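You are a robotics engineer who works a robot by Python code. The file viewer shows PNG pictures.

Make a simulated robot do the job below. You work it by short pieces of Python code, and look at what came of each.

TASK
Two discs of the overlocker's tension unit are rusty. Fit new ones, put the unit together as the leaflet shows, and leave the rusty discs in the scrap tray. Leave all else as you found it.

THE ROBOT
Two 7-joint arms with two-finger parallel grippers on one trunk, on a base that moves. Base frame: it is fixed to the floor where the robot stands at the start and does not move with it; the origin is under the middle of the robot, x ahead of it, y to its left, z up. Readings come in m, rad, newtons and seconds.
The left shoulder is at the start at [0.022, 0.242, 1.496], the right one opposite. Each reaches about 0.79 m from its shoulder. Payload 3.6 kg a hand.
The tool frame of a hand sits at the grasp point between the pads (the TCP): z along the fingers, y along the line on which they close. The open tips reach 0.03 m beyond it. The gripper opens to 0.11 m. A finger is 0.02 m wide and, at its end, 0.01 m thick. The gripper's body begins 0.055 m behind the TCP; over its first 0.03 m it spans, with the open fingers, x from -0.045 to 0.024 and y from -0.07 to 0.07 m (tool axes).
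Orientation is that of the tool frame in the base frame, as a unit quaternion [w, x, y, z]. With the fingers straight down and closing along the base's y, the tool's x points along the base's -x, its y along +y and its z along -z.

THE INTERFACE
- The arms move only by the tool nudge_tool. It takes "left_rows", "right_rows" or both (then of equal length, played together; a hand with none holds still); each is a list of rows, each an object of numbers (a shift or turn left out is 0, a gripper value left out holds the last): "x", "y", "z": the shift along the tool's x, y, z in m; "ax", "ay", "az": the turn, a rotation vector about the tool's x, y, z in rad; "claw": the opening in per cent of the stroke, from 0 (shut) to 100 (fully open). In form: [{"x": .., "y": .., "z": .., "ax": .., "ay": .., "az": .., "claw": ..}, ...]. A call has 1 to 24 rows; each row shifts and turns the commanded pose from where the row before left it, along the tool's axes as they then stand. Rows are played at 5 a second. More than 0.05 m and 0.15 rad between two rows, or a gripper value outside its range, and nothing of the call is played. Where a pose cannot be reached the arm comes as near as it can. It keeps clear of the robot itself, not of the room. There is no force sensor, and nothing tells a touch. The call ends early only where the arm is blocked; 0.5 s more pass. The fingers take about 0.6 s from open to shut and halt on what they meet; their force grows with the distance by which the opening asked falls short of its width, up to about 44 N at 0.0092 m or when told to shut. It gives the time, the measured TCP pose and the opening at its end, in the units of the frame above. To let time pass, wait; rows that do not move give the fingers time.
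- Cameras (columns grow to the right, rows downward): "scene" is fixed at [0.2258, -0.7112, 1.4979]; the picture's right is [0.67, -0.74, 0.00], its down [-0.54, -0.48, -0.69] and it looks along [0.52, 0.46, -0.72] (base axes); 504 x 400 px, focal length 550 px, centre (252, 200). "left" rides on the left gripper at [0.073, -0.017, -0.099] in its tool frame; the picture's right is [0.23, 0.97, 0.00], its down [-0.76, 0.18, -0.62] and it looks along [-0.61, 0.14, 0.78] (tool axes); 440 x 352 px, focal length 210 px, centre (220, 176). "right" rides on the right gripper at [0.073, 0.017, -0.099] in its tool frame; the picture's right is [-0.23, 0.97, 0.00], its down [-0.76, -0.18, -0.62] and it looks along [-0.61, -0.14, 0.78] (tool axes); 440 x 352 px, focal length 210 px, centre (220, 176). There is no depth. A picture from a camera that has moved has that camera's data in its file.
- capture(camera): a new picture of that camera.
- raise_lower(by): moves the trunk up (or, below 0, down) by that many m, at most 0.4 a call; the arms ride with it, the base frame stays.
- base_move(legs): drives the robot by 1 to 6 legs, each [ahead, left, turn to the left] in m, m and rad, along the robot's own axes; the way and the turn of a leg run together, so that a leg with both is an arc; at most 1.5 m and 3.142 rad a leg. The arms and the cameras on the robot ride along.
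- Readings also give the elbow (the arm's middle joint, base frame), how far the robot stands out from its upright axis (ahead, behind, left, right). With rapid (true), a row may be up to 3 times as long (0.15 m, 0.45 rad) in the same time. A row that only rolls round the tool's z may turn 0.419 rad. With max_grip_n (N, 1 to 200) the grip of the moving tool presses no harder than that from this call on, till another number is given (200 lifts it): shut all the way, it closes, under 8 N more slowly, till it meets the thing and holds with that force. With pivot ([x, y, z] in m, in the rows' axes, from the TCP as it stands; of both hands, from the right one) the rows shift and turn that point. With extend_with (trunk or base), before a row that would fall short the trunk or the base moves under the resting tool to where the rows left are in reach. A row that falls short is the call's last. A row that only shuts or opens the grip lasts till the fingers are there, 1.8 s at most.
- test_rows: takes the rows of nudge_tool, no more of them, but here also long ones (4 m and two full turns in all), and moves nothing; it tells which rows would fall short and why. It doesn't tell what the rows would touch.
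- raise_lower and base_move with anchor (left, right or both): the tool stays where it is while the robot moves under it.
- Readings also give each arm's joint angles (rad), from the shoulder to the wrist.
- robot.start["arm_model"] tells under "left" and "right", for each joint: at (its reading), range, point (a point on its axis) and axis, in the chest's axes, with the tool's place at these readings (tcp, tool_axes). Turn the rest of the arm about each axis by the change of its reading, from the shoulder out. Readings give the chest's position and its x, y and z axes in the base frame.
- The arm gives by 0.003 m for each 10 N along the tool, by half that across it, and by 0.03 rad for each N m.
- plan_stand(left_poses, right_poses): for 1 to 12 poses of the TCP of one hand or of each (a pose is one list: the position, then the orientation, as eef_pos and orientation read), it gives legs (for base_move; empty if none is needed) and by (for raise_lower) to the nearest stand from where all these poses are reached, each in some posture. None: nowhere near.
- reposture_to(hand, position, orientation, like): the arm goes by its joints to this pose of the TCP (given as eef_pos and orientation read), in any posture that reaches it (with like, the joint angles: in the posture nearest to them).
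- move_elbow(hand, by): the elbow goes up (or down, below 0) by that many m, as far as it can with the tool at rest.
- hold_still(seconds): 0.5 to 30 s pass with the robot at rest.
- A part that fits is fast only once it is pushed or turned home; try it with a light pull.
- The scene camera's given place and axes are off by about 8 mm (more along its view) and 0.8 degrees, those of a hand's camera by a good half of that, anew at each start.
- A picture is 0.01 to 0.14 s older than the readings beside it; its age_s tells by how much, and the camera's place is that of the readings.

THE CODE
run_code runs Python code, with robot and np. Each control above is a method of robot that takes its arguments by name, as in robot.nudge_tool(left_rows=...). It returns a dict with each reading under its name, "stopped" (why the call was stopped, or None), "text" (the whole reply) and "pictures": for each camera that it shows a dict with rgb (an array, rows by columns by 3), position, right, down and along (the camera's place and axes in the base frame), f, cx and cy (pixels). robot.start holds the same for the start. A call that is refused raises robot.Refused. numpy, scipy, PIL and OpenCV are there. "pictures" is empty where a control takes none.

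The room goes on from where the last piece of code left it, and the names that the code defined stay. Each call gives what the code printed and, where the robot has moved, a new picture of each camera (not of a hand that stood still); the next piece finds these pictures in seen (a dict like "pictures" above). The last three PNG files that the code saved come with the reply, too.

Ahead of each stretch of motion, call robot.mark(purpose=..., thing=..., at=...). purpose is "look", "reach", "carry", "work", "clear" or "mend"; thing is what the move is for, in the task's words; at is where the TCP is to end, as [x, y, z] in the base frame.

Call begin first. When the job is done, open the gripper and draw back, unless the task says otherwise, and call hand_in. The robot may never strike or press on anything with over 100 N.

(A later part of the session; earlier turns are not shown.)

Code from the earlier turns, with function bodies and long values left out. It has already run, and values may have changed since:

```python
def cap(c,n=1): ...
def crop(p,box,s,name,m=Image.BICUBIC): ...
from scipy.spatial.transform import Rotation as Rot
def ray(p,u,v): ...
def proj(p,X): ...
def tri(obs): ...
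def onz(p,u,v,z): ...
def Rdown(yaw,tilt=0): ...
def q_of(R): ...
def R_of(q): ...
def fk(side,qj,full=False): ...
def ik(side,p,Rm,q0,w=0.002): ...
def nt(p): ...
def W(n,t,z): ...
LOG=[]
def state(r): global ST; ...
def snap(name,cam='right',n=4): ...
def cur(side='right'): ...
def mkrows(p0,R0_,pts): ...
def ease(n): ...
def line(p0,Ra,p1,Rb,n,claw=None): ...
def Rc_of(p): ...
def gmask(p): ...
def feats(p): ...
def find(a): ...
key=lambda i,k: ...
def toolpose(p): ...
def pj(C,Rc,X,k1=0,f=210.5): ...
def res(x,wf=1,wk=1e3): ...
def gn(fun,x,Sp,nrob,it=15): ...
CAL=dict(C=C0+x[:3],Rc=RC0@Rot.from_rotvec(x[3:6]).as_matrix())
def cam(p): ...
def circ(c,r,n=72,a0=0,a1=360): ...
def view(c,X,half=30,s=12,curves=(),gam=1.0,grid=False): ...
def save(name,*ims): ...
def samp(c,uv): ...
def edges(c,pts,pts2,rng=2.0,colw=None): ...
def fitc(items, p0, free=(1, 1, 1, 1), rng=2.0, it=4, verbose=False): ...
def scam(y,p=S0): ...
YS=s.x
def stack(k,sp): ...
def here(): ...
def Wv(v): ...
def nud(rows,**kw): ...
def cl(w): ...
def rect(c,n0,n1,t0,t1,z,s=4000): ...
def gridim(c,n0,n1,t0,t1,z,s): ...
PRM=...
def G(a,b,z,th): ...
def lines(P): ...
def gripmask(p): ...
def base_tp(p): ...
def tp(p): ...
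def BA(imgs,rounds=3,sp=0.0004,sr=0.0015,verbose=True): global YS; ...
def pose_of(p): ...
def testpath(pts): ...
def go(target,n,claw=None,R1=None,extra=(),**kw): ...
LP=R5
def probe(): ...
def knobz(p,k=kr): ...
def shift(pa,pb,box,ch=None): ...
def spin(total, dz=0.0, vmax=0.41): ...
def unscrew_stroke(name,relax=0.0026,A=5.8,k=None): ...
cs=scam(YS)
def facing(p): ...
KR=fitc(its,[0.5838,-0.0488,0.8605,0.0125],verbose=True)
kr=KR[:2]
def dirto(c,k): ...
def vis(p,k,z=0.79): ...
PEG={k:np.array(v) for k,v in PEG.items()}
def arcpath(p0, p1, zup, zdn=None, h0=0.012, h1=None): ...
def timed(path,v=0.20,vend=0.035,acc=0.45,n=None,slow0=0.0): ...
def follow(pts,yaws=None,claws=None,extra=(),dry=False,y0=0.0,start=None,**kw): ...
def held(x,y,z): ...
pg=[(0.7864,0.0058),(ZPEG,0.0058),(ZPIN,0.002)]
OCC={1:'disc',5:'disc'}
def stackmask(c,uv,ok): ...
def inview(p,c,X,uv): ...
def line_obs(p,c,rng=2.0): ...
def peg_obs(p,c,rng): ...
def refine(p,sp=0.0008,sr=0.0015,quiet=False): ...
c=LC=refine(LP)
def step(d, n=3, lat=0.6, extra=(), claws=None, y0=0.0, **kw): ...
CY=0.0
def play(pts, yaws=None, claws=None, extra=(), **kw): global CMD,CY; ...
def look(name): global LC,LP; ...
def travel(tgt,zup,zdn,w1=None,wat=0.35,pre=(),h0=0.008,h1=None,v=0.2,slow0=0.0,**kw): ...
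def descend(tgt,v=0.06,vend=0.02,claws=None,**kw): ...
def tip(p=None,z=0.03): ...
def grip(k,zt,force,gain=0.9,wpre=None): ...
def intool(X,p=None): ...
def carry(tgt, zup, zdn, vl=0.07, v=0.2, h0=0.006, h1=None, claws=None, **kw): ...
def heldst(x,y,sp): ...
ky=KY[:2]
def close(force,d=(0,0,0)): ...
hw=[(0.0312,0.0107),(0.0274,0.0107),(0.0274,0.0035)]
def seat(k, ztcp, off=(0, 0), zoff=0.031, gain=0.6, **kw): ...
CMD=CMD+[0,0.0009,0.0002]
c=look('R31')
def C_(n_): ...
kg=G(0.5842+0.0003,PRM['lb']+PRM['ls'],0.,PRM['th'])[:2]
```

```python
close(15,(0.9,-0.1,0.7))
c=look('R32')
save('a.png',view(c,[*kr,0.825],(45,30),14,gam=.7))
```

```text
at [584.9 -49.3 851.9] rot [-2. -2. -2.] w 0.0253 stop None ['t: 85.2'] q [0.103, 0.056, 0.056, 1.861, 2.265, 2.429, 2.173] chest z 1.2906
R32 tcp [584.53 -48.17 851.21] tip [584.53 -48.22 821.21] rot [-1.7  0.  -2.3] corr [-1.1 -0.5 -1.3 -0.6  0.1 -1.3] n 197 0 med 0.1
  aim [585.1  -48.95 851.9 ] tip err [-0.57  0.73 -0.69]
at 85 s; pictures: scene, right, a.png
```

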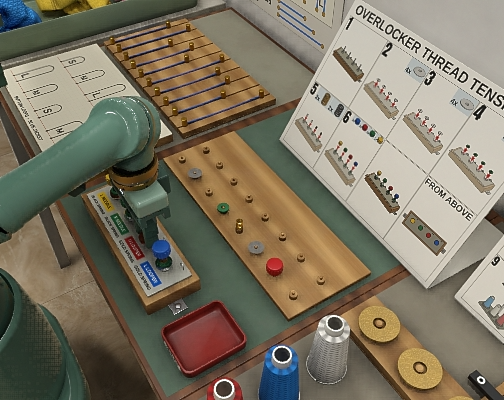

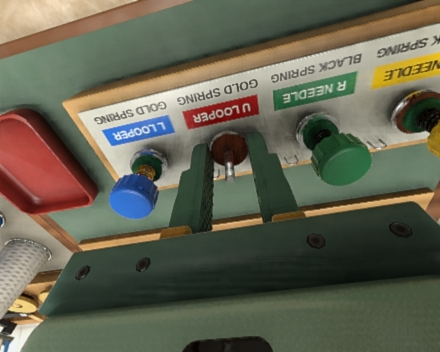

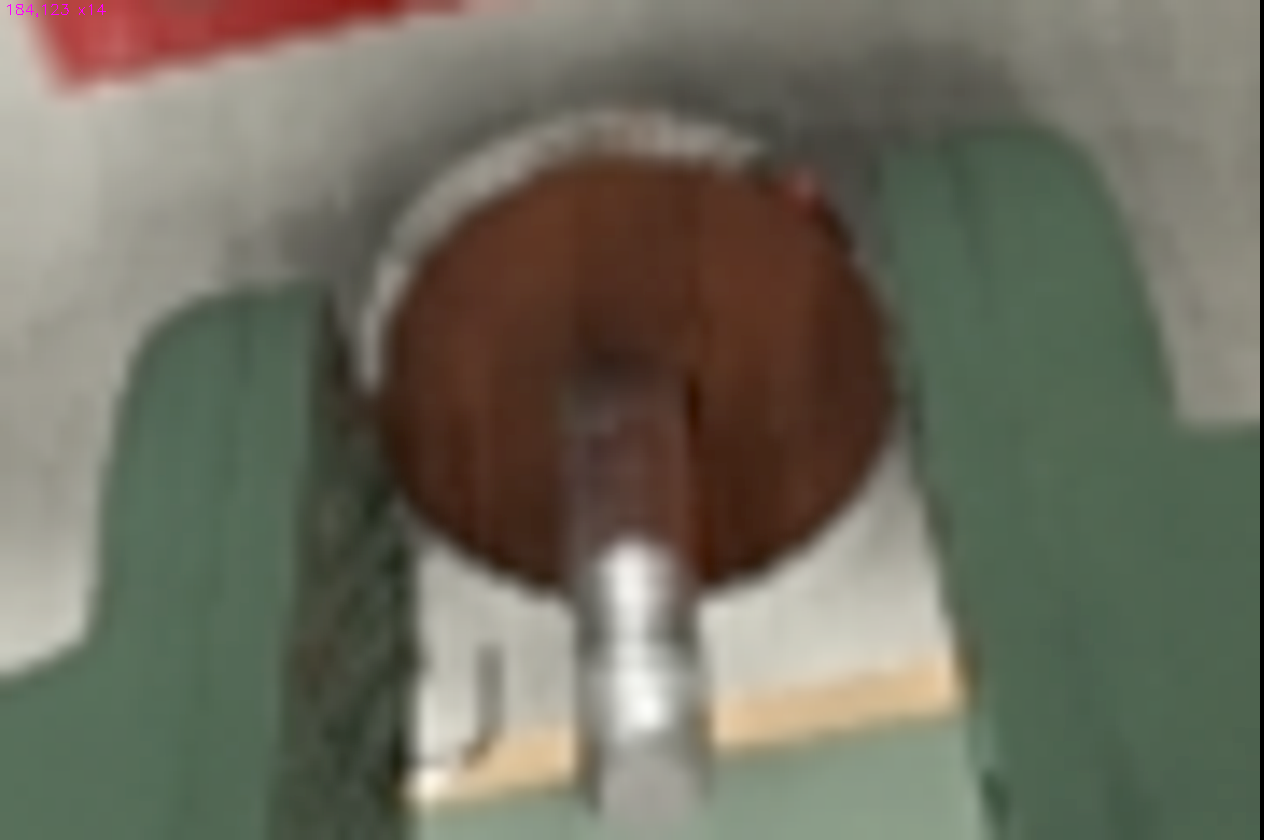

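```python
c0,c1,c2,c3=[C_(n_) for n_ in('right0','R1','R2','R3')]
print('red cone top',tri([(cs,(224,388.5)),(c0,(115,173.5))]))
print('blue cone top',tri([(cs,(282,354.5)),(c1,(138/3,520/3)),(c2,(100/3,538/3))]))
print('silver cone top',tri([(cs,(335,324)),(c1,(241/3,629/3)),(c2,(205/3,646/3))]))
save('a.png',gridim(c1,0.50,0.66,-0.31,-0.16,0.781,4000),gridim(cs,0.50,0.66,-0.31,-0.16,0.781,4000))
save('b.png',gridim(c1,0.50,0.66,-0.31,-0.16,0.797,4000),gridim(cs,0.50,0.66,-0.31,-0.16,0.797,4000))
```

```text
red cone top (array([ 0.5415, -0.36  ,  0.8883]), [array([-0.3,  0.7]), array([0.3, 0.5])])
blue cone top (array([ 0.6223, -0.3607,  0.8884]), [array([-0.2,  0.2]), array([0.1, 0.1]), array([0.1, 0.1])])
silver cone top (array([ 0.7026, -0.3623,  0.8878]), [array([-0.2,  0.2]), array([-0.1,  0.7]), array([ 0.2, -0.5])])
at 85 s; pictures: a.png, b.png
```

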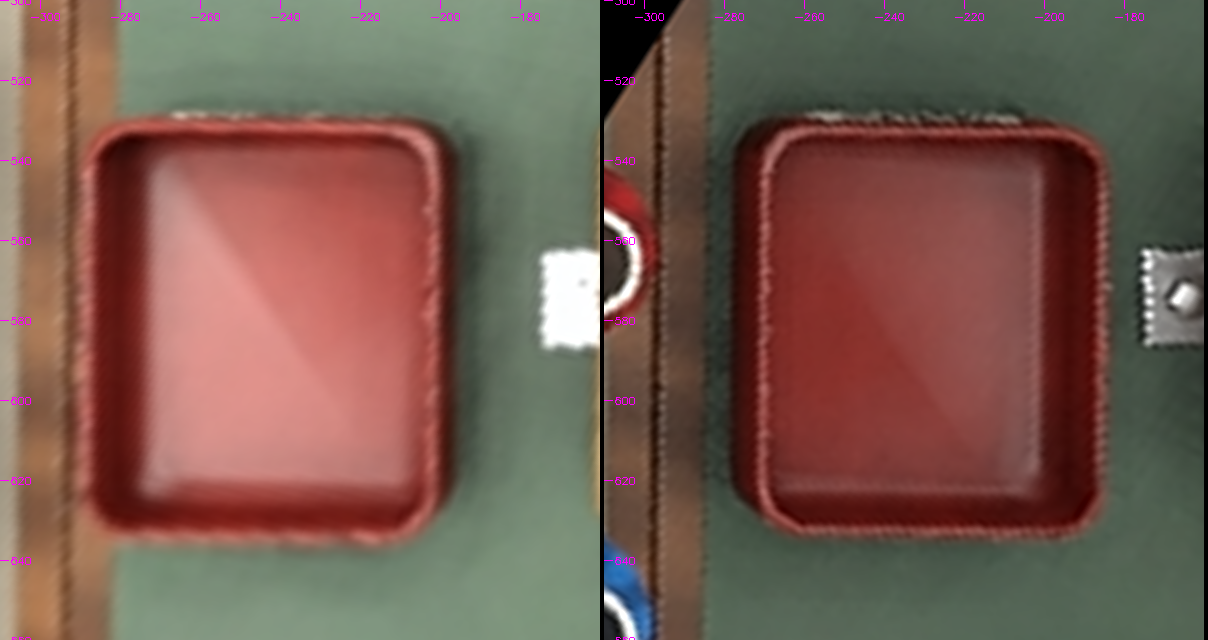

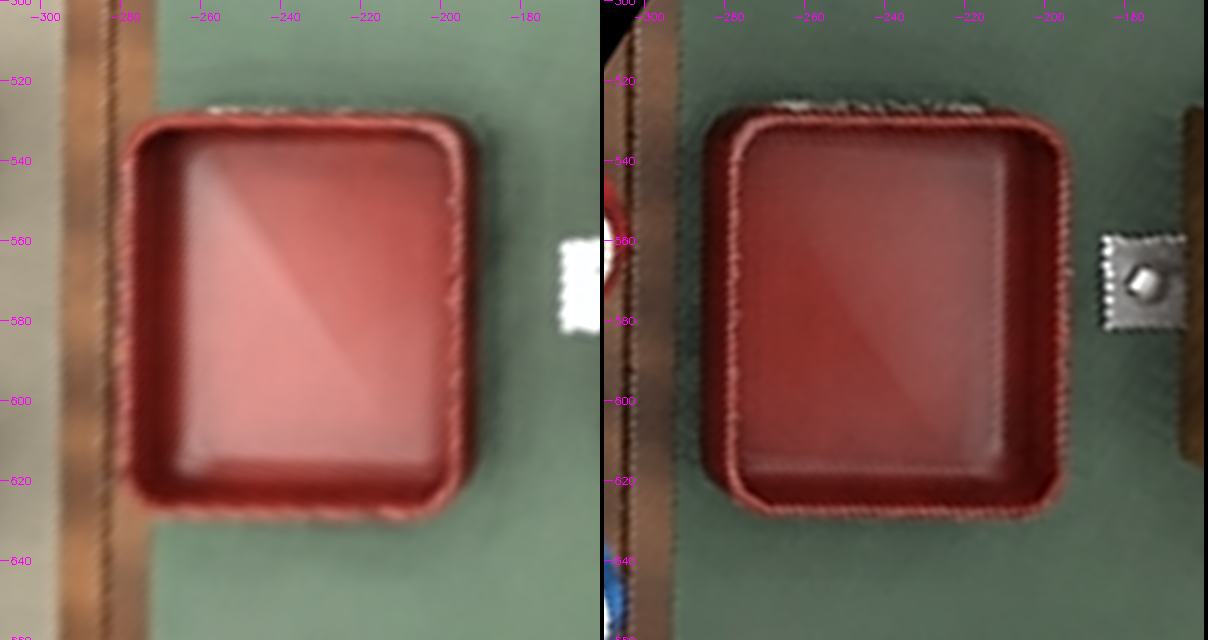

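```python
robot.mark(purpose='carry',thing='rusty disc to the scrap tray',at=W(0.596,-0.235,0.8135).tolist())
def carry(tgt,zup,zdn,vl=0.07,v=0.2,h0=0.006,h1=None,claws=None,lat=(0,0),vd=0.04,**kw):
    p0=CMD+[lat[0]/1000,lat[1]/1000,0]
    path=arcpath(p0,tgt,zup,zdn,h0=h0,h1=h1);d=np.r_[0,np.cumsum(np.linalg.norm(np.diff(path,axis=0),axis=1))];L=d[-1];s=np.linspace(0,L,800)
    l0=max(zup-CMD[2],0);l1=zdn-tgt[2]
    vv=np.minimum(v,np.sqrt(vl**2+2*0.5*np.maximum(s-l0,0)));vv=np.minimum(vv,np.sqrt(0.02**2+2*0.25*s))
    vv=np.minimum(vv,np.sqrt(vd**2+2*0.35*np.maximum(L-l1-s,0)));vv=np.minimum(vv,np.sqrt(0.012**2+2*0.12*(L-s))+10*np.maximum(L-l1-s,0))
    t=np.r_[0,np.cumsum(np.diff(s)/((vv[1:]+vv[:-1])/2))];n=int(np.ceil(t[-1]/0.2));ss=np.interp(np.arange(1,n+1)/n*t[-1],t,s)
    pts=np.stack([np.interp(ss,d,path[:,k]) for k in range(3)],1)
    cw=None if claws is None else [None if (q_<claws[0]*L) else cl(claws[1]) for q_ in ss]
    if kw.pop('dry',False): return pts
    print(n,'rows');return play(pts,claws=cw,**kw)
pts=carry([0.596,-0.235,0.8135],0.896,0.845,vl=0.045,h0=0.014,h1=0.915,lat=(-0.4,-0.3),vd=0.07,dry=True);print(pts.round(4))
```

```text
[[ 0.5847 -0.0493  0.8595]
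 [ 0.5847 -0.0493  0.8684]
 [ 0.5847 -0.0493  0.8773]
 [ 0.5847 -0.0493  0.8862]
 [ 0.5847 -0.0493  0.8951]
 [ 0.5856 -0.0634  0.902 ]
 [ 0.5877 -0.0985  0.9046]
 [ 0.5901 -0.1379  0.9025]
 [ 0.5925 -0.1767  0.8955]
 [ 0.5947 -0.2128  0.8805]
 [ 0.5959 -0.2326  0.858 ]
 [ 0.596  -0.235   0.841 ]
 [ 0.596  -0.235   0.8276]
 [ 0.596  -0.235   0.8182]
 [ 0.596  -0.235   0.8135]]
at 85 s; pictures: none, as the robot has not moved
```

```python
play(pts)
c=look('R33');S=snap('S33','scene')
save('a.png',view(c,(228,145),(45,34),8,gam=.7),view(scam(YS,S),[*kr,0.83],(14,16),17,gam=.7))
```

```text
at [ 598.  -235.7  812.3] rot [ 0. -2.  0.] w 0.0255 stop None ['t: 88.6'] q [0.267, 0.194, 0.499, 1.431, 2.501, 2.094, 1.913] chest z 1.291
R33 tcp [ 597.78 -235.39  813.05] tip [ 597.78 -235.39  783.05] rot [ 0.2  0.  -3.3] corr [ 0.1 -1.  -0.7 -0.2  0.2 -0.4] n 23 0 med 0.13
  aim [ 596.  -235.   813.5] tip err [ 1.78 -0.39 -0.45]
at 89 s; pictures: scene, right, a.png
```

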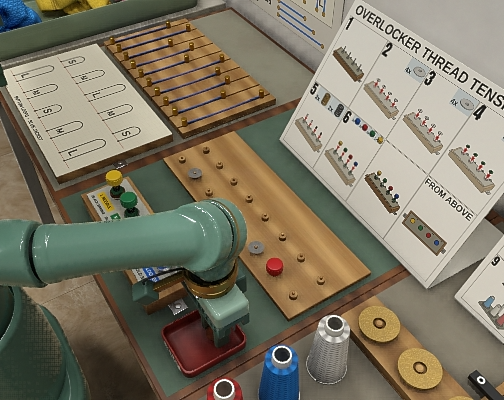

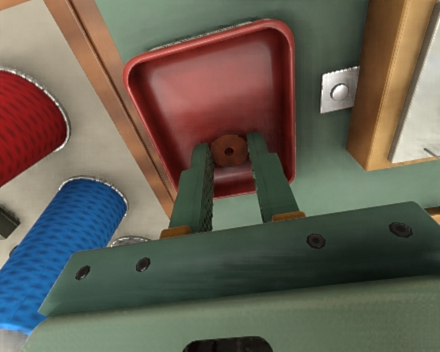

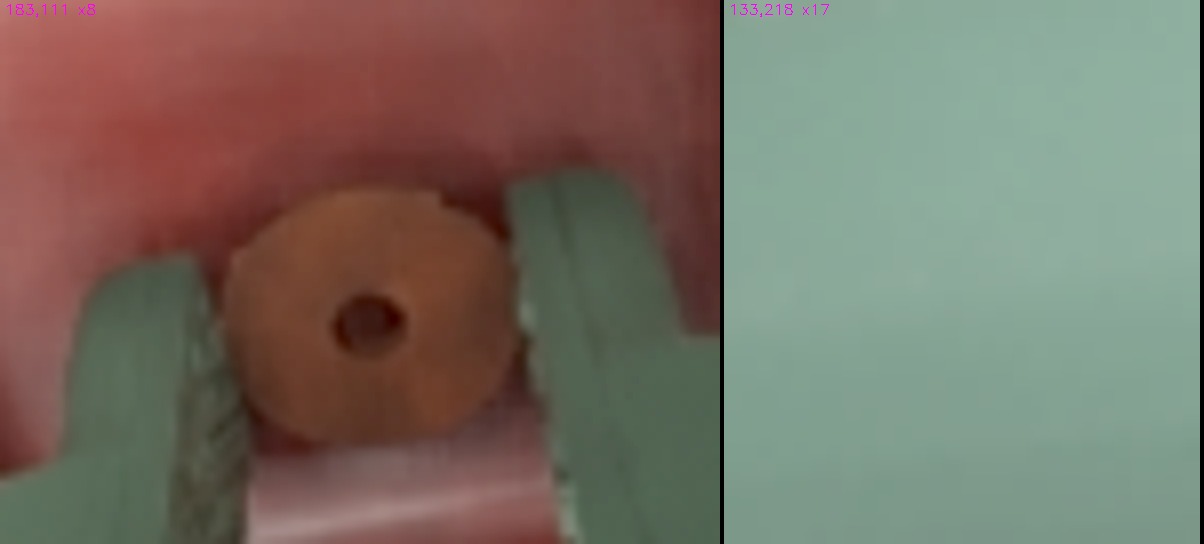

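```python
robot.mark(purpose='clear',thing='rusty disc in the scrap tray',at=W(0.596,-0.235,0.84).tolist())
play([CMD+[0,0,0.0]],claws=[cl(0.034)])
robot.mark(purpose='reach',thing='new disc',at=W(*PEG[5],0.8262).tolist())
carry([*PEG[5],0.8265],0.835,0.85,vl=0.1,h0=0.02)
c=look('R34');S=snap('S34','scene')
DN=fitc([(c,0,360)],[*PEG[5],0.7985,0.0131],(1,1,0,1),rng=1.5);print('disc',DN*1000,fitc([(c,0,360),(C_('R20'),0,360),(C_('R25'),0,360),(C_('R29'),0,360)],[*PEG[5],0.7985,0.0131],(1,1,1,1),rng=1.5)*1000)
save('a.png',view(c,[*PEG[5],0.7985],(45,30),12,gam=.7))
save('b.png',view(scam(YS,S),[*kr,0.83],(14,16),17,gam=.7),view(scam(YS,S),[0.58,-0.237,0.785],(45,40),7,gam=.7))
```

```text
at [ 598.  -235.9  812.3] rot [ 0. -2. -2.] w 0.0345 stop None ['t: 89.2'] q [0.267, 0.195, 0.497, 1.431, 2.501, 2.096, 1.911] chest z 1.2909
11 rows
at [ 728.5 -144.8  827.2] rot [ 0. -2.  0.] w 0.0345 stop None ['t: 91.9'] q [0.649, 0.082, 0.351, 1.009, 2.396, 1.925, 2.182] chest z 1.2904
R34 tcp [ 729.97 -144.86  826.13] tip [ 729.92 -144.83  796.13] rot [ 0.9  1.9 -1.6] corr [ 0.3 -1.4 -0.6  1.8  0.7 -1. ] n 46 85 med 0.11
  aim [ 728.9 -144.   826.5] tip err [ 1.02 -0.83 -0.37]
disc [ 729.1177 -143.8511  798.5      13.2747] [ 729.245  -143.867   798.2505   13.2392]
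at 92 s; pictures: scene, right, a.png, b.png
```

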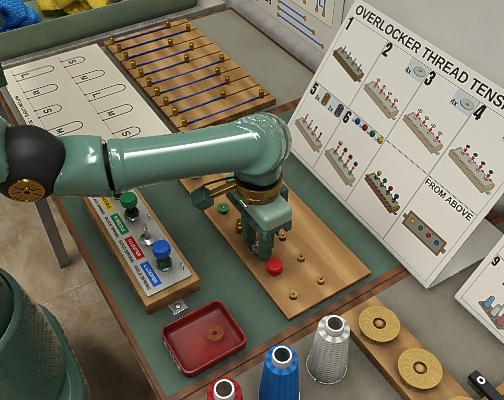

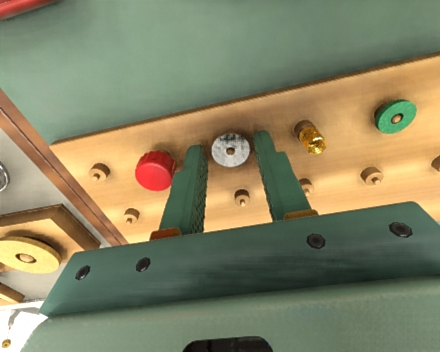

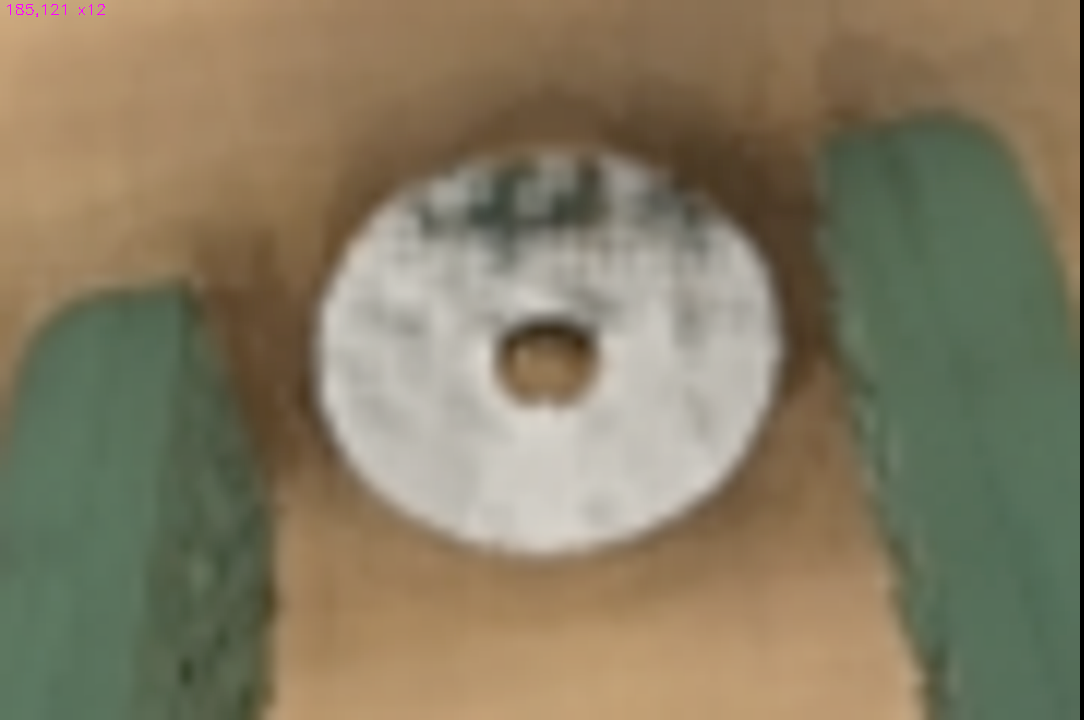

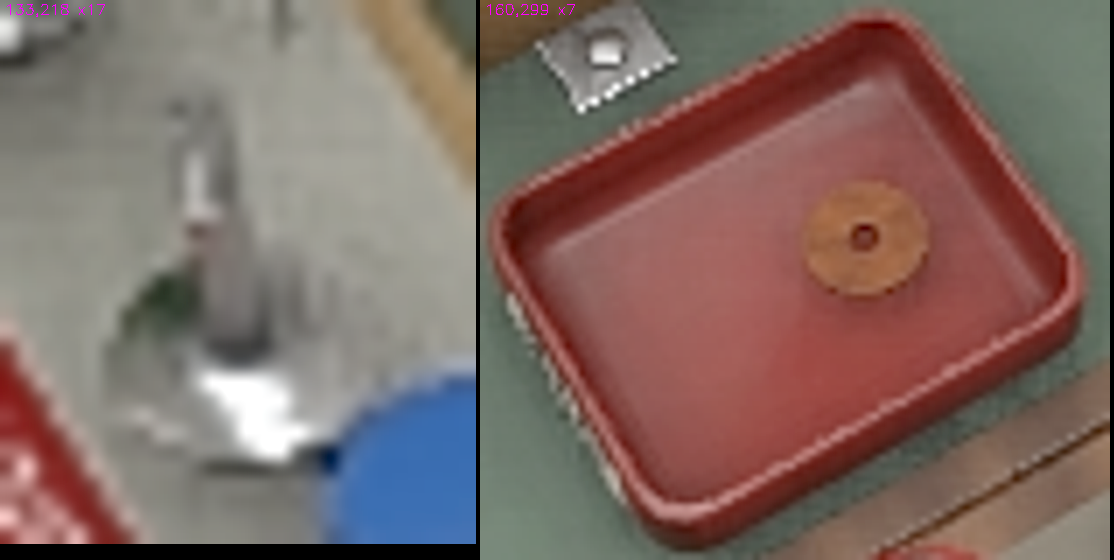

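```python
close(18,(-0.45,0.6,-0.1))
c=look('R35')
def toolcam(p):
    f=np.array([-1,1,-1.]);return dict(position=CAL['C']*f,right=CAL['Rc'][:,0]*f,down=CAL['Rc'][:,1]*f,along=CAL['Rc'][:,2]*f,f=210.5,cx=220.,cy=176.,rgb=p['rgb'])
ZD=intool([*PEG[5],0.7983])[2];print(ZD)
def disc_in_hand(p,zt,r=0.0132,rh=0.0032,show=None):
    tc=toolcam(p);a=fitc([(tc,-60,60),(tc,120,240)],[0,0,-zt,r],(1,1,0,1),rng=2);h=fitc([(tc,0,360)],[a[0],a[1],-zt,rh],(1,1,0,1),rng=1.2)
    print('in hand (n,t): rim',(a*1000).round(2),'hole',(h*1000).round(2));return a,h
a,h=disc_in_hand(LP,ZD)
save('a.png',view(c,[*PEG[5],0.7985],(45,30),12,[circ(held(-a[0],a[1],ZD),a[3])],gam=.7))
```

```text
at [ 728.1 -144.8  826.8] rot [ 0.  0. -2.] w 0.0254 stop None ['t: 93.1'] q [0.649, 0.082, 0.353, 1.005, 2.395, 1.925, 2.18] chest z 1.2904
R35 tcp [ 729.36 -144.87  825.73] tip [ 729.24 -144.85  795.73] rot [ 0.6  3.9 -1.5] corr [ 0.1 -1.5 -0.5  1.7  0.6 -1. ] n 46 85 med 0.12
  aim [ 728.45 -143.4   826.4 ] tip err [ 0.79 -1.45 -0.67]
0.027429198243711962
in hand (n,t): rim [  0.31   0.02 -27.43  13.46] hole [  0.53  -0.09 -27.43   3.17]
at 93 s; pictures: scene, right, a.png
```

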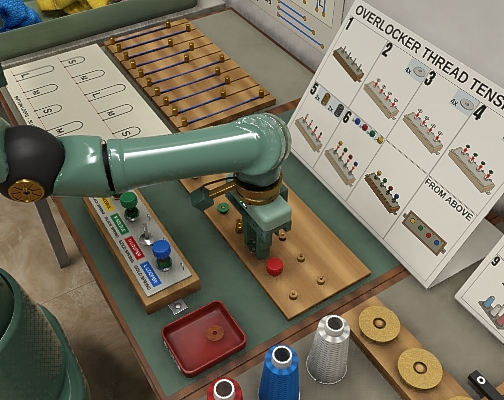

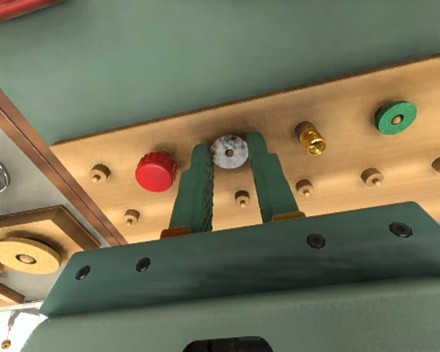

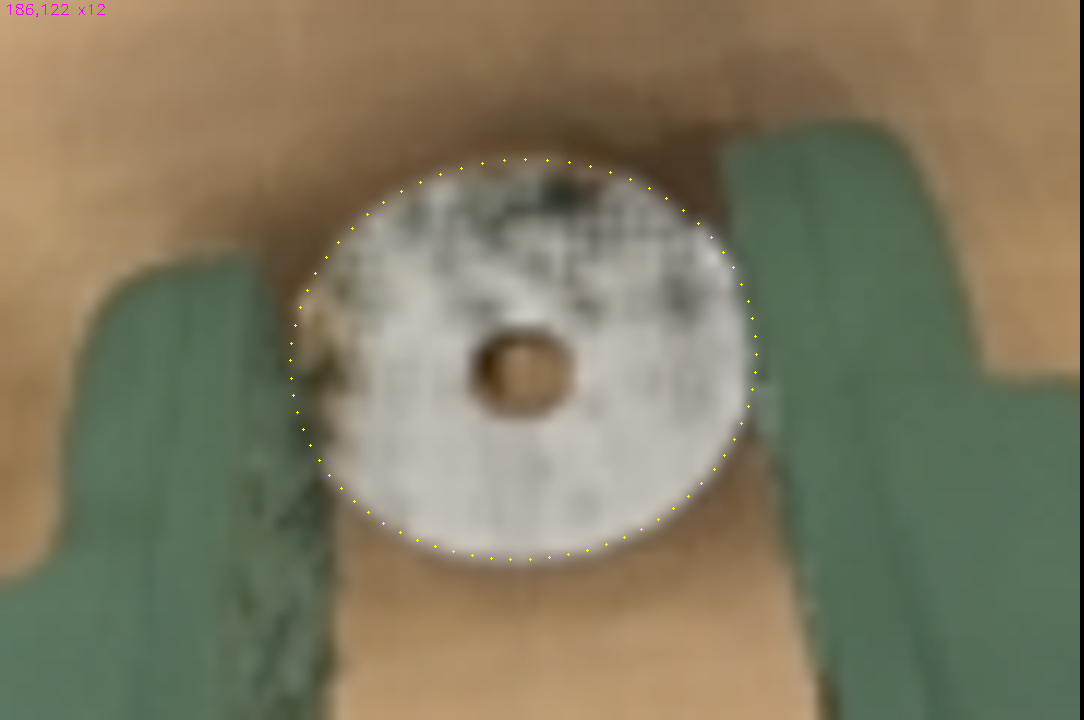

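```python
ZPOST=0.8538
del OCC[5]
robot.mark(purpose='carry',thing='new disc onto the red post',at=W(*kr,0.851).tolist())
carry([kr[0],kr[1]-0.0002,0.8885],0.838,0.896,vl=0.05,h0=0.012,h1=0.915,lat=(-0.2,0.4))
c=look('R36');a,h=disc_in_hand(LP,ZD)
ctr=held(-a[0],a[1],ZD+0.0033);print('disc underside',ctr*1000,'post',kr*1000)
post=[(ZPOST,0.0022),(ZPOST-0.002,0.003),(0.8203,0.003),(0.8175,0.013)]
save('a.png',view(c,(228,140),(30,36),11,gam=.7),view(c,(228,140),(30,36),11,stack(kr,post)+[circ(held(-a[0],a[1],ZD),a[3]),circ(held(-a[0],a[1],ZD),0.0032)],gam=.7))
```

```text
10 rows
at [585.2 -49.6 890. ] rot [ 0. -2.  0.] w 0.0254 stop None ['t: 95.4'] q [0.136, 0.15, -0.005, 1.955, 2.157, 2.702, 2.061] chest z 1.2907
R36 tcp [584.9  -49.14 889.62] tip [584.88 -49.12 859.62] rot [ 0.8  0.4 -1.3] corr [ 1.2 -0.1  0.7  0.8  0.6  0.2] n 271 40 med 0.1
  aim [584.2  -49.05 888.5 ] tip err [ 0.69 -0.06  1.12]
in hand (n,t): rim [  0.54  -0.   -27.43  13.16] hole [  0.33  -0.05 -27.43   3.31]
disc underside [585.4269 -49.1196 858.8885] post [584.1976 -48.8528]
at 95 s; pictures: scene, right, a.png
```

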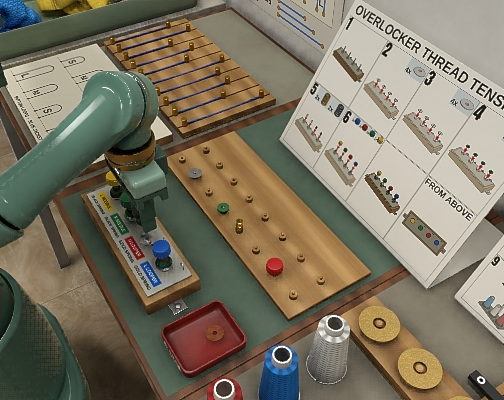

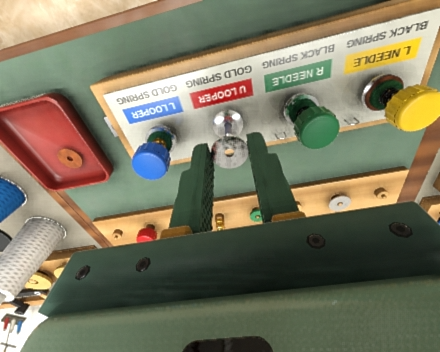

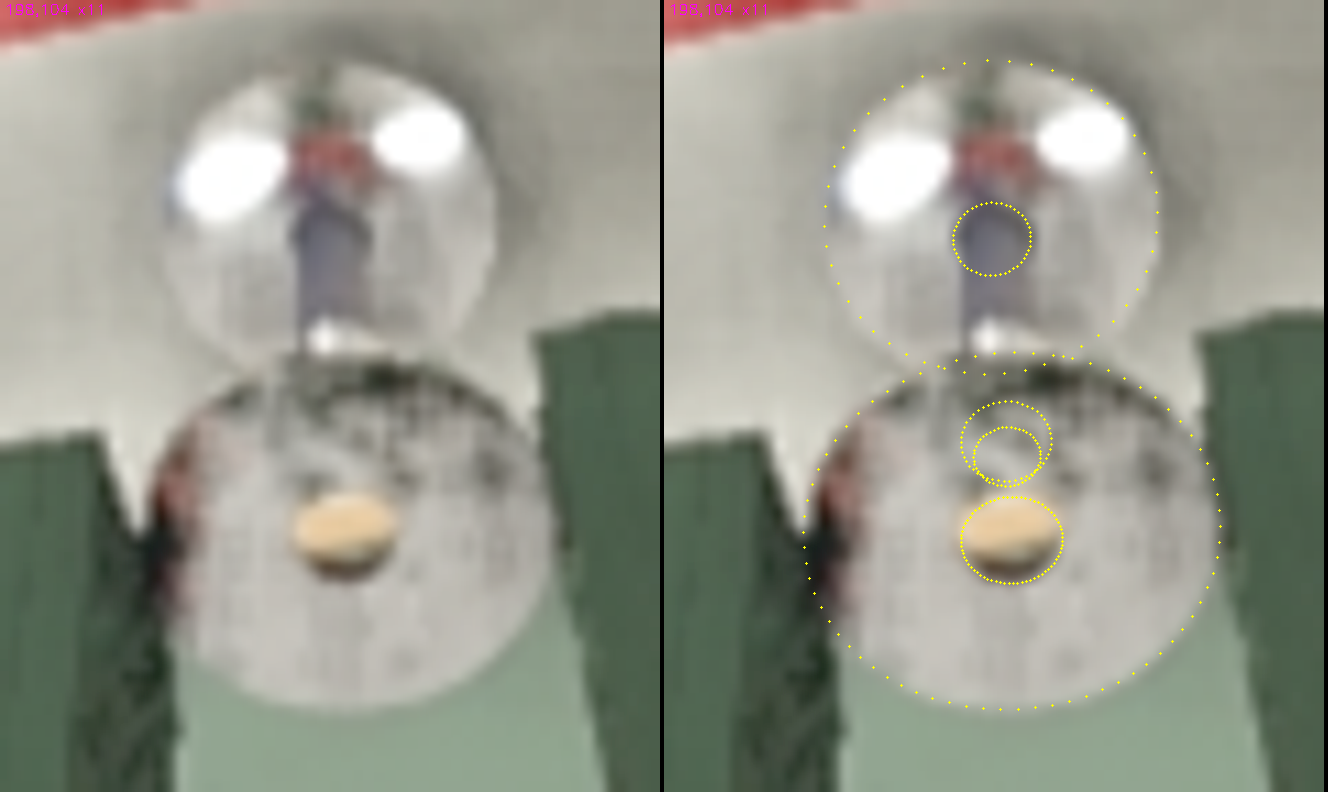

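```python
OFF=(-0.00045,0.0)
seat(kr,CMD[2]-0.0048,OFF,ZD+0.0033,gain=0.65)
c=look('R37');a,h=disc_in_hand(LP,ZD)
ctr=held(*OFF,ZD+0.0033);print('disc underside',ctr*1000,'post',kr*1000)
save('a.png',view(c,(228,140),(30,36),11,gam=.7),view(c,(228,140),(30,36),11,stack(kr,post)+[circ(held(-a[0],a[1],ZD),a[3]),circ(held(-a[0],a[1],ZD),0.0032)],gam=.7))
```

```text
miss [-1.14  0.26]
at [583.4 -50.  884.5] rot [ 0. -2.  0.] w 0.0254 stop None ['t: 96.3'] q [0.126, 0.127, 0.012, 1.95, 2.162, 2.665, 2.065] chest z 1.2907
R37 tcp [583.28 -49.34 884.56] tip [583.29 -49.33 854.56] rot [ 0.5 -0.6 -1.5] corr [ 0.2  0.1 -0.2 -0.2  1.5  0.3] n 265 36 med 0.1
  aim [583.46 -48.88 883.7 ] tip err [-0.17 -0.45  0.86]
in hand (n,t): rim [  0.59  -0.   -27.43  13.14] hole [  0.54  -0.15 -27.43   3.24]
disc underside [583.7439 -49.3278 853.8295] post [584.1976 -48.8528]
at 96 s; pictures: scene, right, a.png
```

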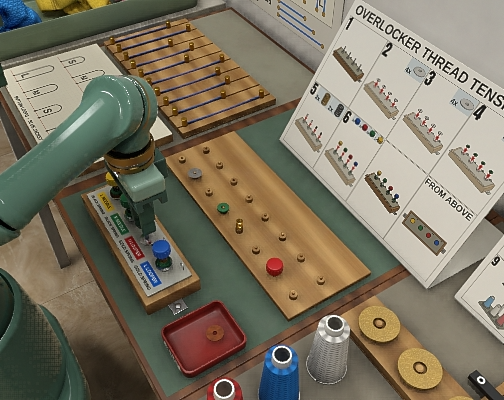

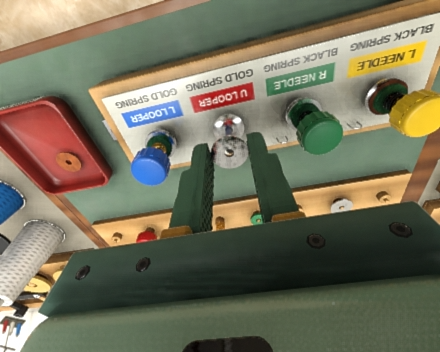

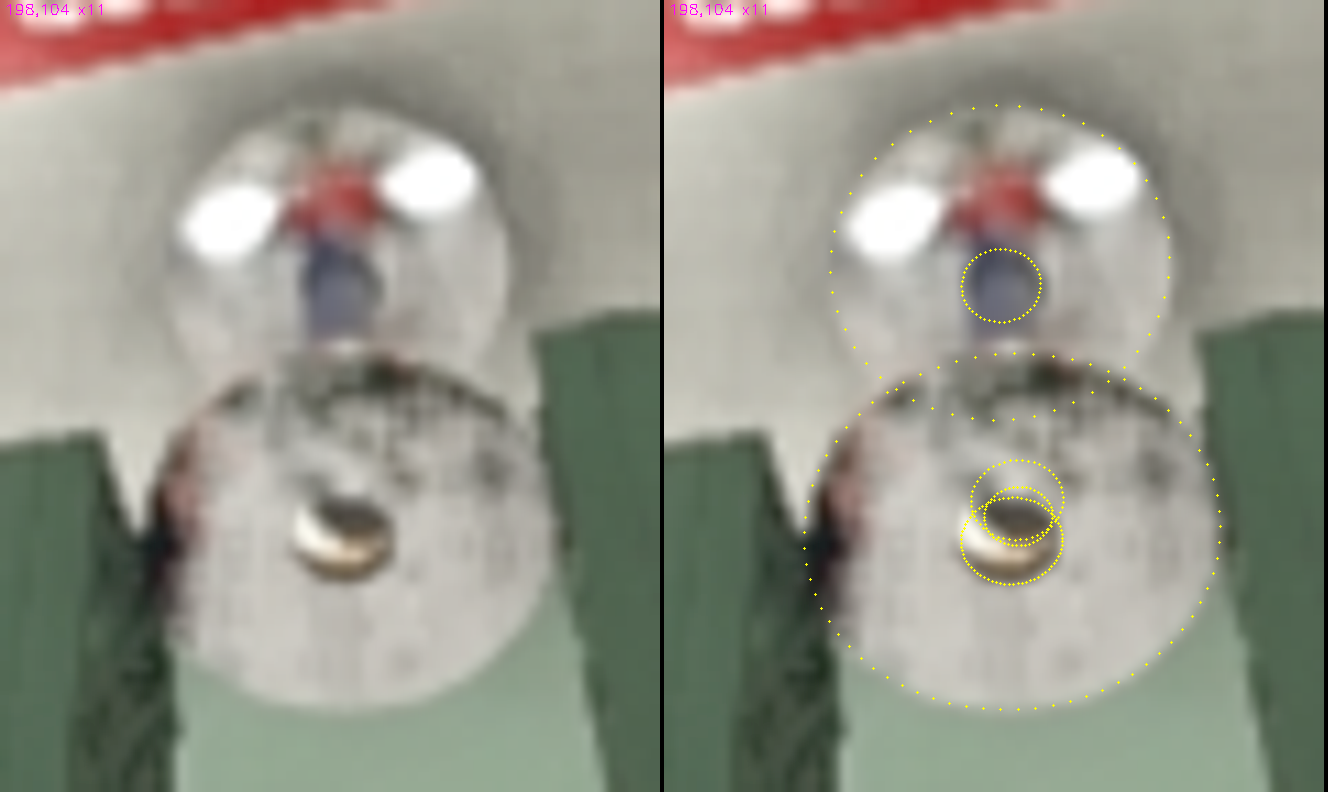

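```python
seat(kr,CMD[2]-0.007,OFF,ZD+0.0033,gain=0.55,v=0.02)
c=look('R38');a,h=disc_in_hand(LP,ZD)
ctr=held(*OFF,ZD+0.0033);print('disc underside',ctr*1000,'post',kr*1000)
save('a.png',view(c,(228,145),(30,32),11,gam=.7),view(c,(228,145),(30,32),11,stack(kr,post)+[circ(held(-a[0],a[1],ZD),a[3])],gam=.7))
```

```text
miss [0.45 0.48]
at [584.2 -50.2 878.7] rot [0. 0. 0.] w 0.0254 stop None ['t: 97.0'] q [0.122, 0.094, 0.035, 1.927, 2.169, 2.613, 2.072] chest z 1.2907
R38 tcp [584.16 -49.15 877.1 ] tip [584.13 -49.11 847.1 ] rot [ 1.5  1.1 -1.9] corr [-0.1 -0.8 -0.3  0.3  0.7 -1.3] n 256 16 med 0.1
  aim [583.71 -48.62 876.7 ] tip err [ 0.42 -0.49  0.4 ]
in hand (n,t): rim [  0.66   0.03 -27.43  13.12] hole [  1.46   0.14 -27.43   3.27]
disc underside [584.5757 -49.1061 846.3665] post [584.1976 -48.8528]
at 97 s; pictures: scene, right, a.png
```

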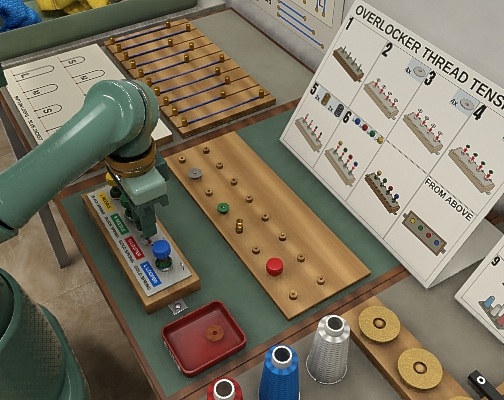

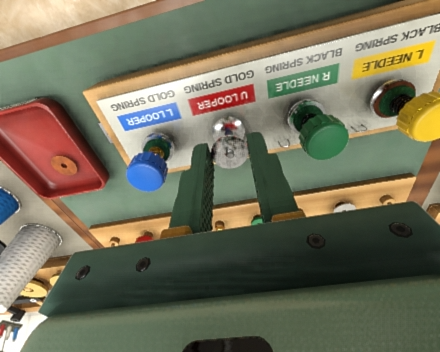

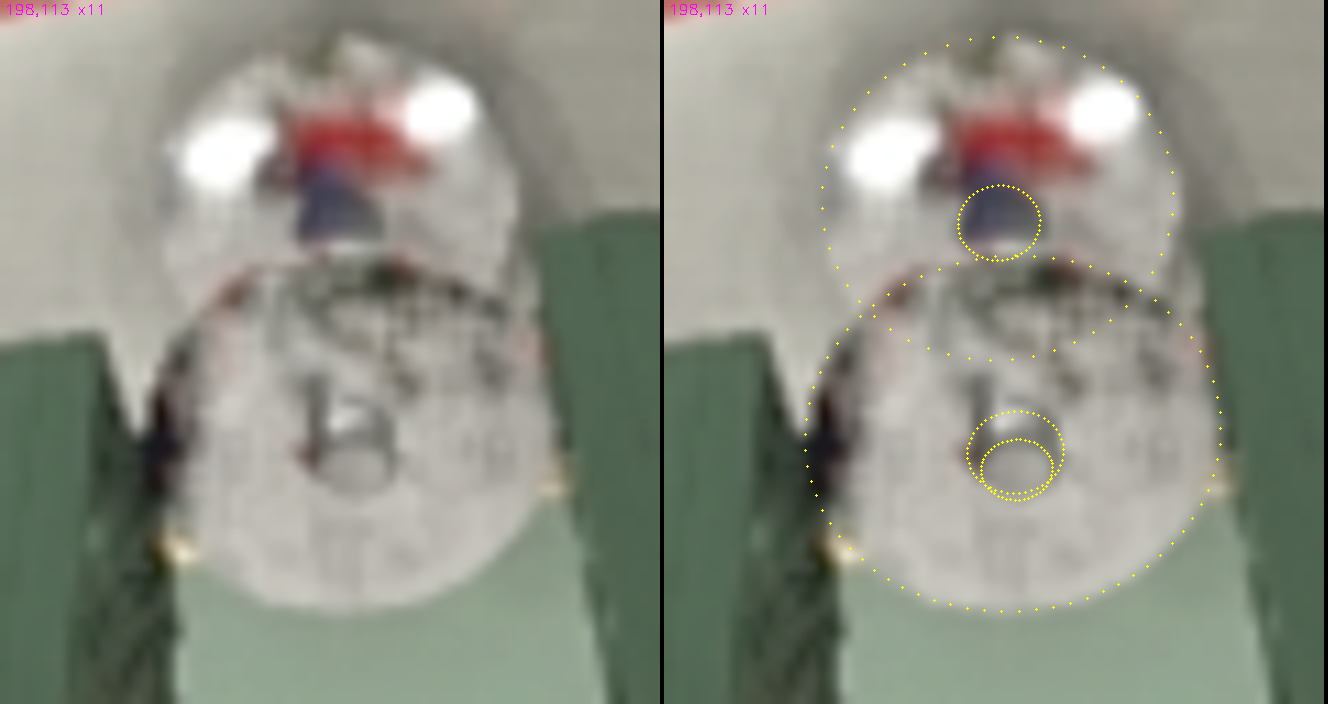

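```python
seat(kr,0.8503,OFF,ZD+0.0033,gain=0.4,v=0.04)
c=look('R39');a,h=disc_in_hand(LP,ZD);print('disc top',held(-a[0],a[1],ZD)*1000)
save('a.png',view(c,(228,150),(40,32),12,gam=.7))
```

```text
miss [-0.38  0.25]
at [583.9 -47.5 852.9] rot [ 0. -2. -2.] w 0.0254 stop None ['t: 98.1'] q [0.103, -0.002, 0.105, 1.866, 2.206, 2.426, 2.108] chest z 1.2907
R39 tcp [583.71 -48.45 851.26] tip [583.81 -48.48 821.26] rot [-0.8 -3.1 -2. ] corr [-0.7 -0.  -0.1 -0.7 -0.9 -0.8] n 199 0 med 0.1
  aim [583.56 -48.52 850.3 ] tip err [0.25 0.04 0.96]
in hand (n,t): rim [  0.16  -0.15 -27.43  13.42] hole [  0.68  -0.24 -27.43   3.41]
disc top [583.9544 -48.6233 823.8333]
at 98 s; pictures: scene, right, a.png
```

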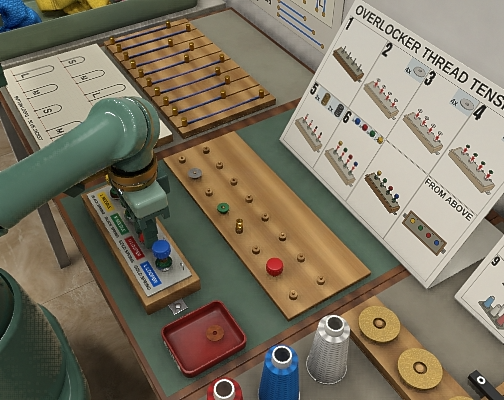

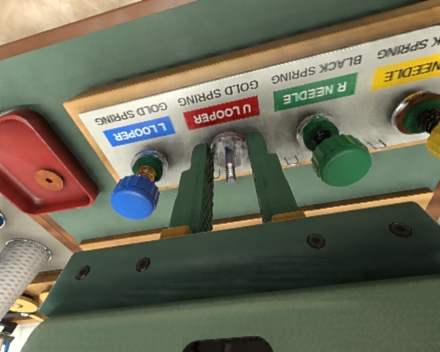

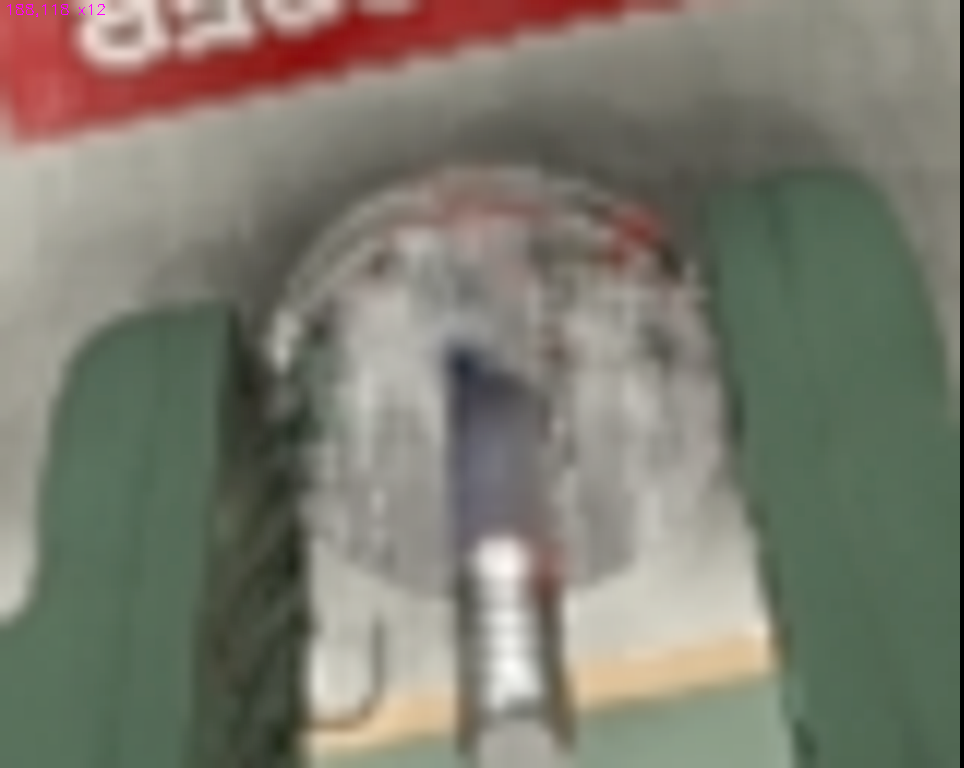

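```python
def test_seq(pts,yaws,more=()):
    return robot.test_rows(right_rows=follow(np.array(pts),yaws,y0=CY,start=CMD,dry=True)+list(more))['text']
for y_ in(-0.3,-0.45,-0.6):
    print(y_,test_seq([[*kr,0.9],[*ky,0.9],[*ky,0.88]],[0,y_,y_],[dict(az=-0.4)]*13+[dict(az=-0.2)]*6))
```

```text
-0.3 every row is in reach
-0.45 every row is in reach
-0.6 every row is in reach
at 98 s; pictures: scene
```

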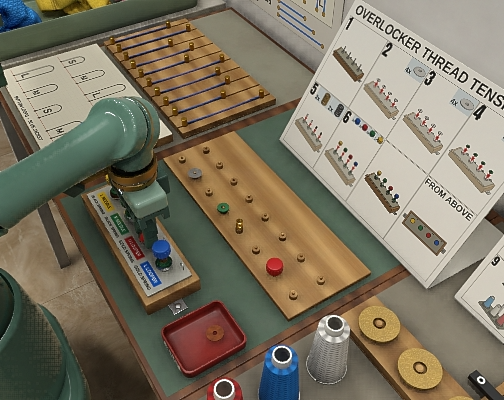

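```python
print(test_seq([[*kr,0.9],[*ky,0.9],[*ky,0.88]],[0,-0.55,-0.55],[dict(az=-0.4)]*16+[dict(az=-0.1)]*5))
robot.mark(purpose='clear',thing='new disc on the red post',at=W(*kr,0.895).tolist())
play([CMD+[0,0,0.0]],claws=[cl(0.036)])
robot.mark(purpose='reach',thing='yellow knob',at=W(*ky,0.880).tolist())
pts=carry([*ky,0.8800],0.894,0.897,vl=0.1,h0=0.008,dry=True);print(pts.round(3))
n=len(pts);i0=int(np.argmax(pts[:,2]>0.885));m=min(n-i0,6)
yaws=np.r_[np.zeros(i0),-0.55*ease(m),np.full(n-i0-m,-0.55)];print(yaws)
play(pts,yaws)
c=look('R40');knobz(LP,ky)
save('a.png',view(c,[*ky,0.85],(55,45),8,stack(ky,[(0.8607,KR[3]),(0.8237,0.013)]),gam=.7))
```

```text
right hand would fall short: row 23, 24 (row 23: joint 5, 7 at its end (1 is at the shoulder); short by 0.001 m and 0.105 rad; another posture of the arm reaches the last pose; with extend_with the robot looks for a place from which the rows are in reach)
at [583.4 -50.  851.3] rot [ 0. -2.  0.] w 0.0362 stop None ['t: 98.7'] q [0.101, -0.002, 0.108, 1.864, 2.208, 2.426, 2.107] chest z 1.2907
[[ 0.584 -0.049  0.859]
 [ 0.584 -0.049  0.876]
 [ 0.584 -0.048  0.895]
 [ 0.584 -0.02   0.901]
 [ 0.585  0.018  0.903]
 [ 0.585  0.05   0.902]
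 [ 0.585  0.069  0.899]
 [ 0.585  0.072  0.892]
 [ 0.585  0.072  0.885]
 [ 0.585  0.072  0.88 ]]
[ 0.      0.     -0.0368 -0.1375 -0.275  -0.4125 -0.5132 -0.55   -0.55   -0.55  ]
at [584.1  70.8 880.8] rot [   1.   -4. -543.] w 0.0362 stop None ['t: 101.5'] q [0.143, -0.082, -0.218, 1.897, 1.991, 2.62, 2.803] chest z 1.2913
R40 tcp [584.64  72.4  880.14] tip [584.7   72.42 850.14] rot [   1.2   -1.9 -544.5] corr [-0.2  0.1 -0.1 -0.   0.6 -0. ] n 283 34 med 0.1
  aim [585.37  71.56 880.  ] tip err [-0.67  0.85  0.14]
R40 top 861.1 bottom 846.03 washer 824.44 tcp z 880.14
at 102 s; pictures: scene, right, a.png
```

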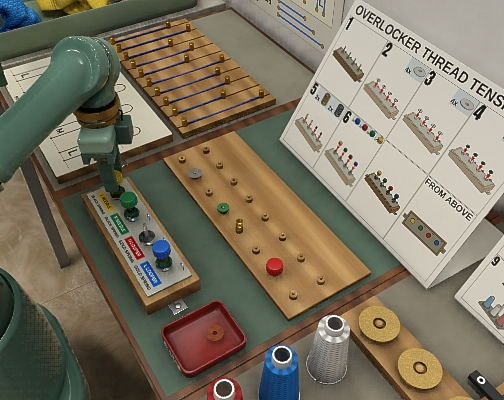

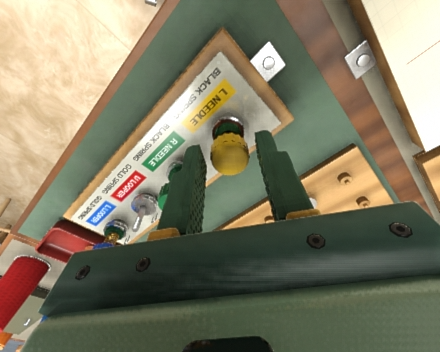

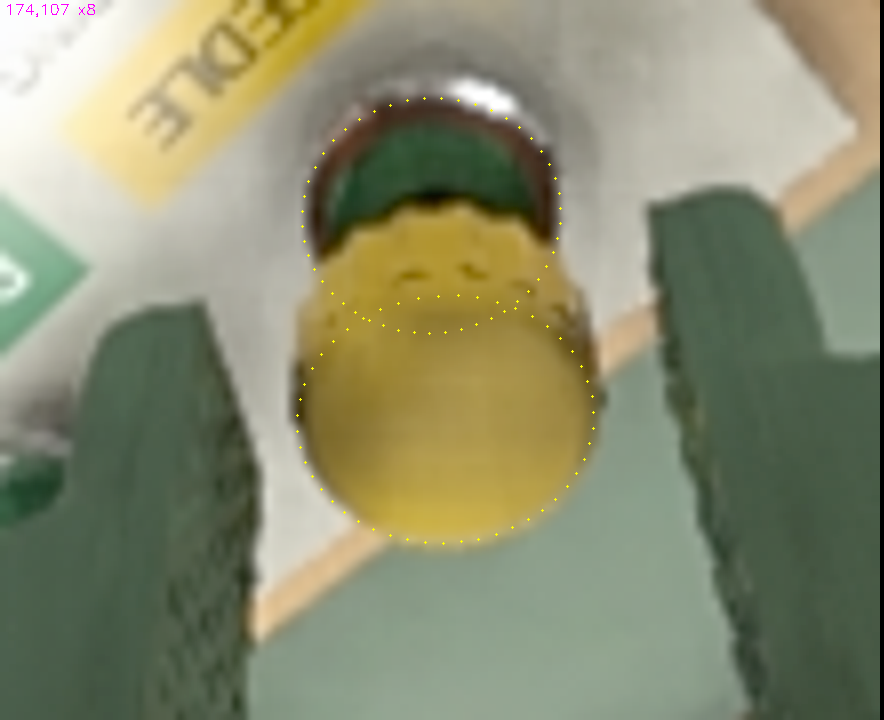

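```python
def raw(rows,**kw):
    global CMD,CY
    r=nud(rows,**kw)
    if r['stopped']: print('STOPPED',r['text'])
    for w in rows:
        v=Rot.from_euler('z',CY).apply([-w.get('x',0),w.get('y',0),-w.get('z',0)]);CMD=CMD+v;CY-=w.get('az',0)
    return r
def knobtop(k,z0):
    c=LC;f=facing(LP);return fitc([(c,f-45,f+45)],[*k,z0,KR[3]],(0,0,1,0))[2]
robot.mark(purpose='work',thing='yellow knob: unscrew it',at=W(*ky,0.881).tolist())
AS=6.5
raw([dict(claw=0,x=-0.0003,y=-0.0003),dict(claw=0)]+spin(-AS,-0.00105),max_grip_n=30)
c=look('R41');print(knobtop(ky,0.862),CY)
```

```text
at [585.1  70.7 882.3] rot [   3.   -4. -330.] w 0.0255 stop None ['t: 106.6'] q [0.401, 0.424, -0.724, 1.899, 2.841, 2.318, -2.845] chest z 1.2913
R41 tcp [584.53  71.96 881.25] tip [584.58  72.11 851.25] rot [   5.    -0.9 -328.7] corr [-0.5  0.5 -0.9 -0.9  0.1 -0.8] n 272 0 med 0.11
  aim [585.47  71.15 881.05] tip err [-0.89  0.96  0.2 ]
0.8618744738185454 5.950000000000001
at 107 s; pictures: scene, right
```

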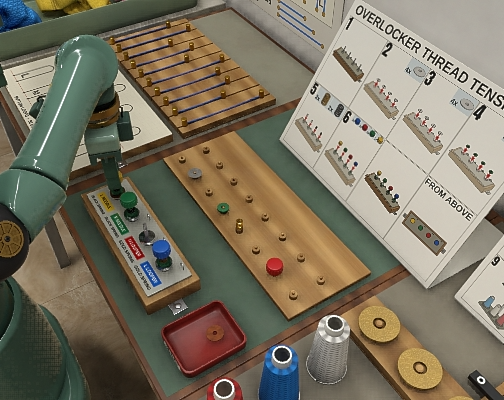

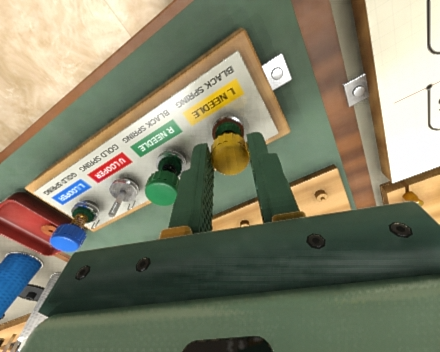

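```python
def safe(rows,**kw):
    t=robot.test_rows(right_rows=rows)['text']
    if 'every row' not in t: raise RuntimeError(t)
    return raw(rows,**kw)
for i in (2,3):
    safe([dict(claw=cl(0.035))]+spin(AS)+[dict(claw=0)],max_grip_n=30)
    safe(spin(-AS,-0.00105))
    c=look(f'R4{i}');print(knobtop(ky,0.8609+0.00103*i),CY)
```

```text
at [585.5  70.2 881.6] rot [   2.    0. -552.] w 0.0263 stop None ['t: 111.7'] q [0.147, -0.08, -0.218, 1.895, 1.993, 2.623, 2.81] chest z 1.2912
at [585.4  70.7 881.3] rot [   4.   -1. -328.] w 0.0258 stop None ['t: 115.7'] q [0.401, 0.424, -0.723, 1.904, 2.841, 2.323, -2.848] chest z 1.2903
R42 tcp [585.13  71.69 881.41] tip [585.18  71.87 851.41] rot [   6.3   -0.7 -329.2] corr [-0.4  0.4 -1.  -0.8  0.3 -1.9] n 271 1 med 0.1
  aim [585.47  71.15 882.1 ] tip err [-0.29  0.72 -0.69]
0.8627580538617092 5.950000000000001
at [585.7  70.9 882.7] rot [   0.    0. -549.] w 0.0256 stop None ['t: 121.2'] q [0.147, -0.099, -0.202, 1.899, 1.953, 2.644, 2.766] chest z 1.2907
at [584.7  70.  882.5] rot [   3.   -4. -334.] w 0.0254 stop None ['t: 125.1'] q [0.421, 0.44, -0.749, 1.906, 2.864, 2.313, -2.815] chest z 1.2904
R43 tcp [585.12  71.89 883.23] tip [585.21  71.91 853.23] rot [   1.4   -3.  -332.3] corr [ 0.1 -0.1 -0.3 -0.2 -0.2 -1.7] n 273 9 med 0.1
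  aim [585.47  71.15 883.15] tip err [-0.26  0.76  0.08]
0.8637299901066752 5.950000000000001
at 125 s; pictures: scene
```

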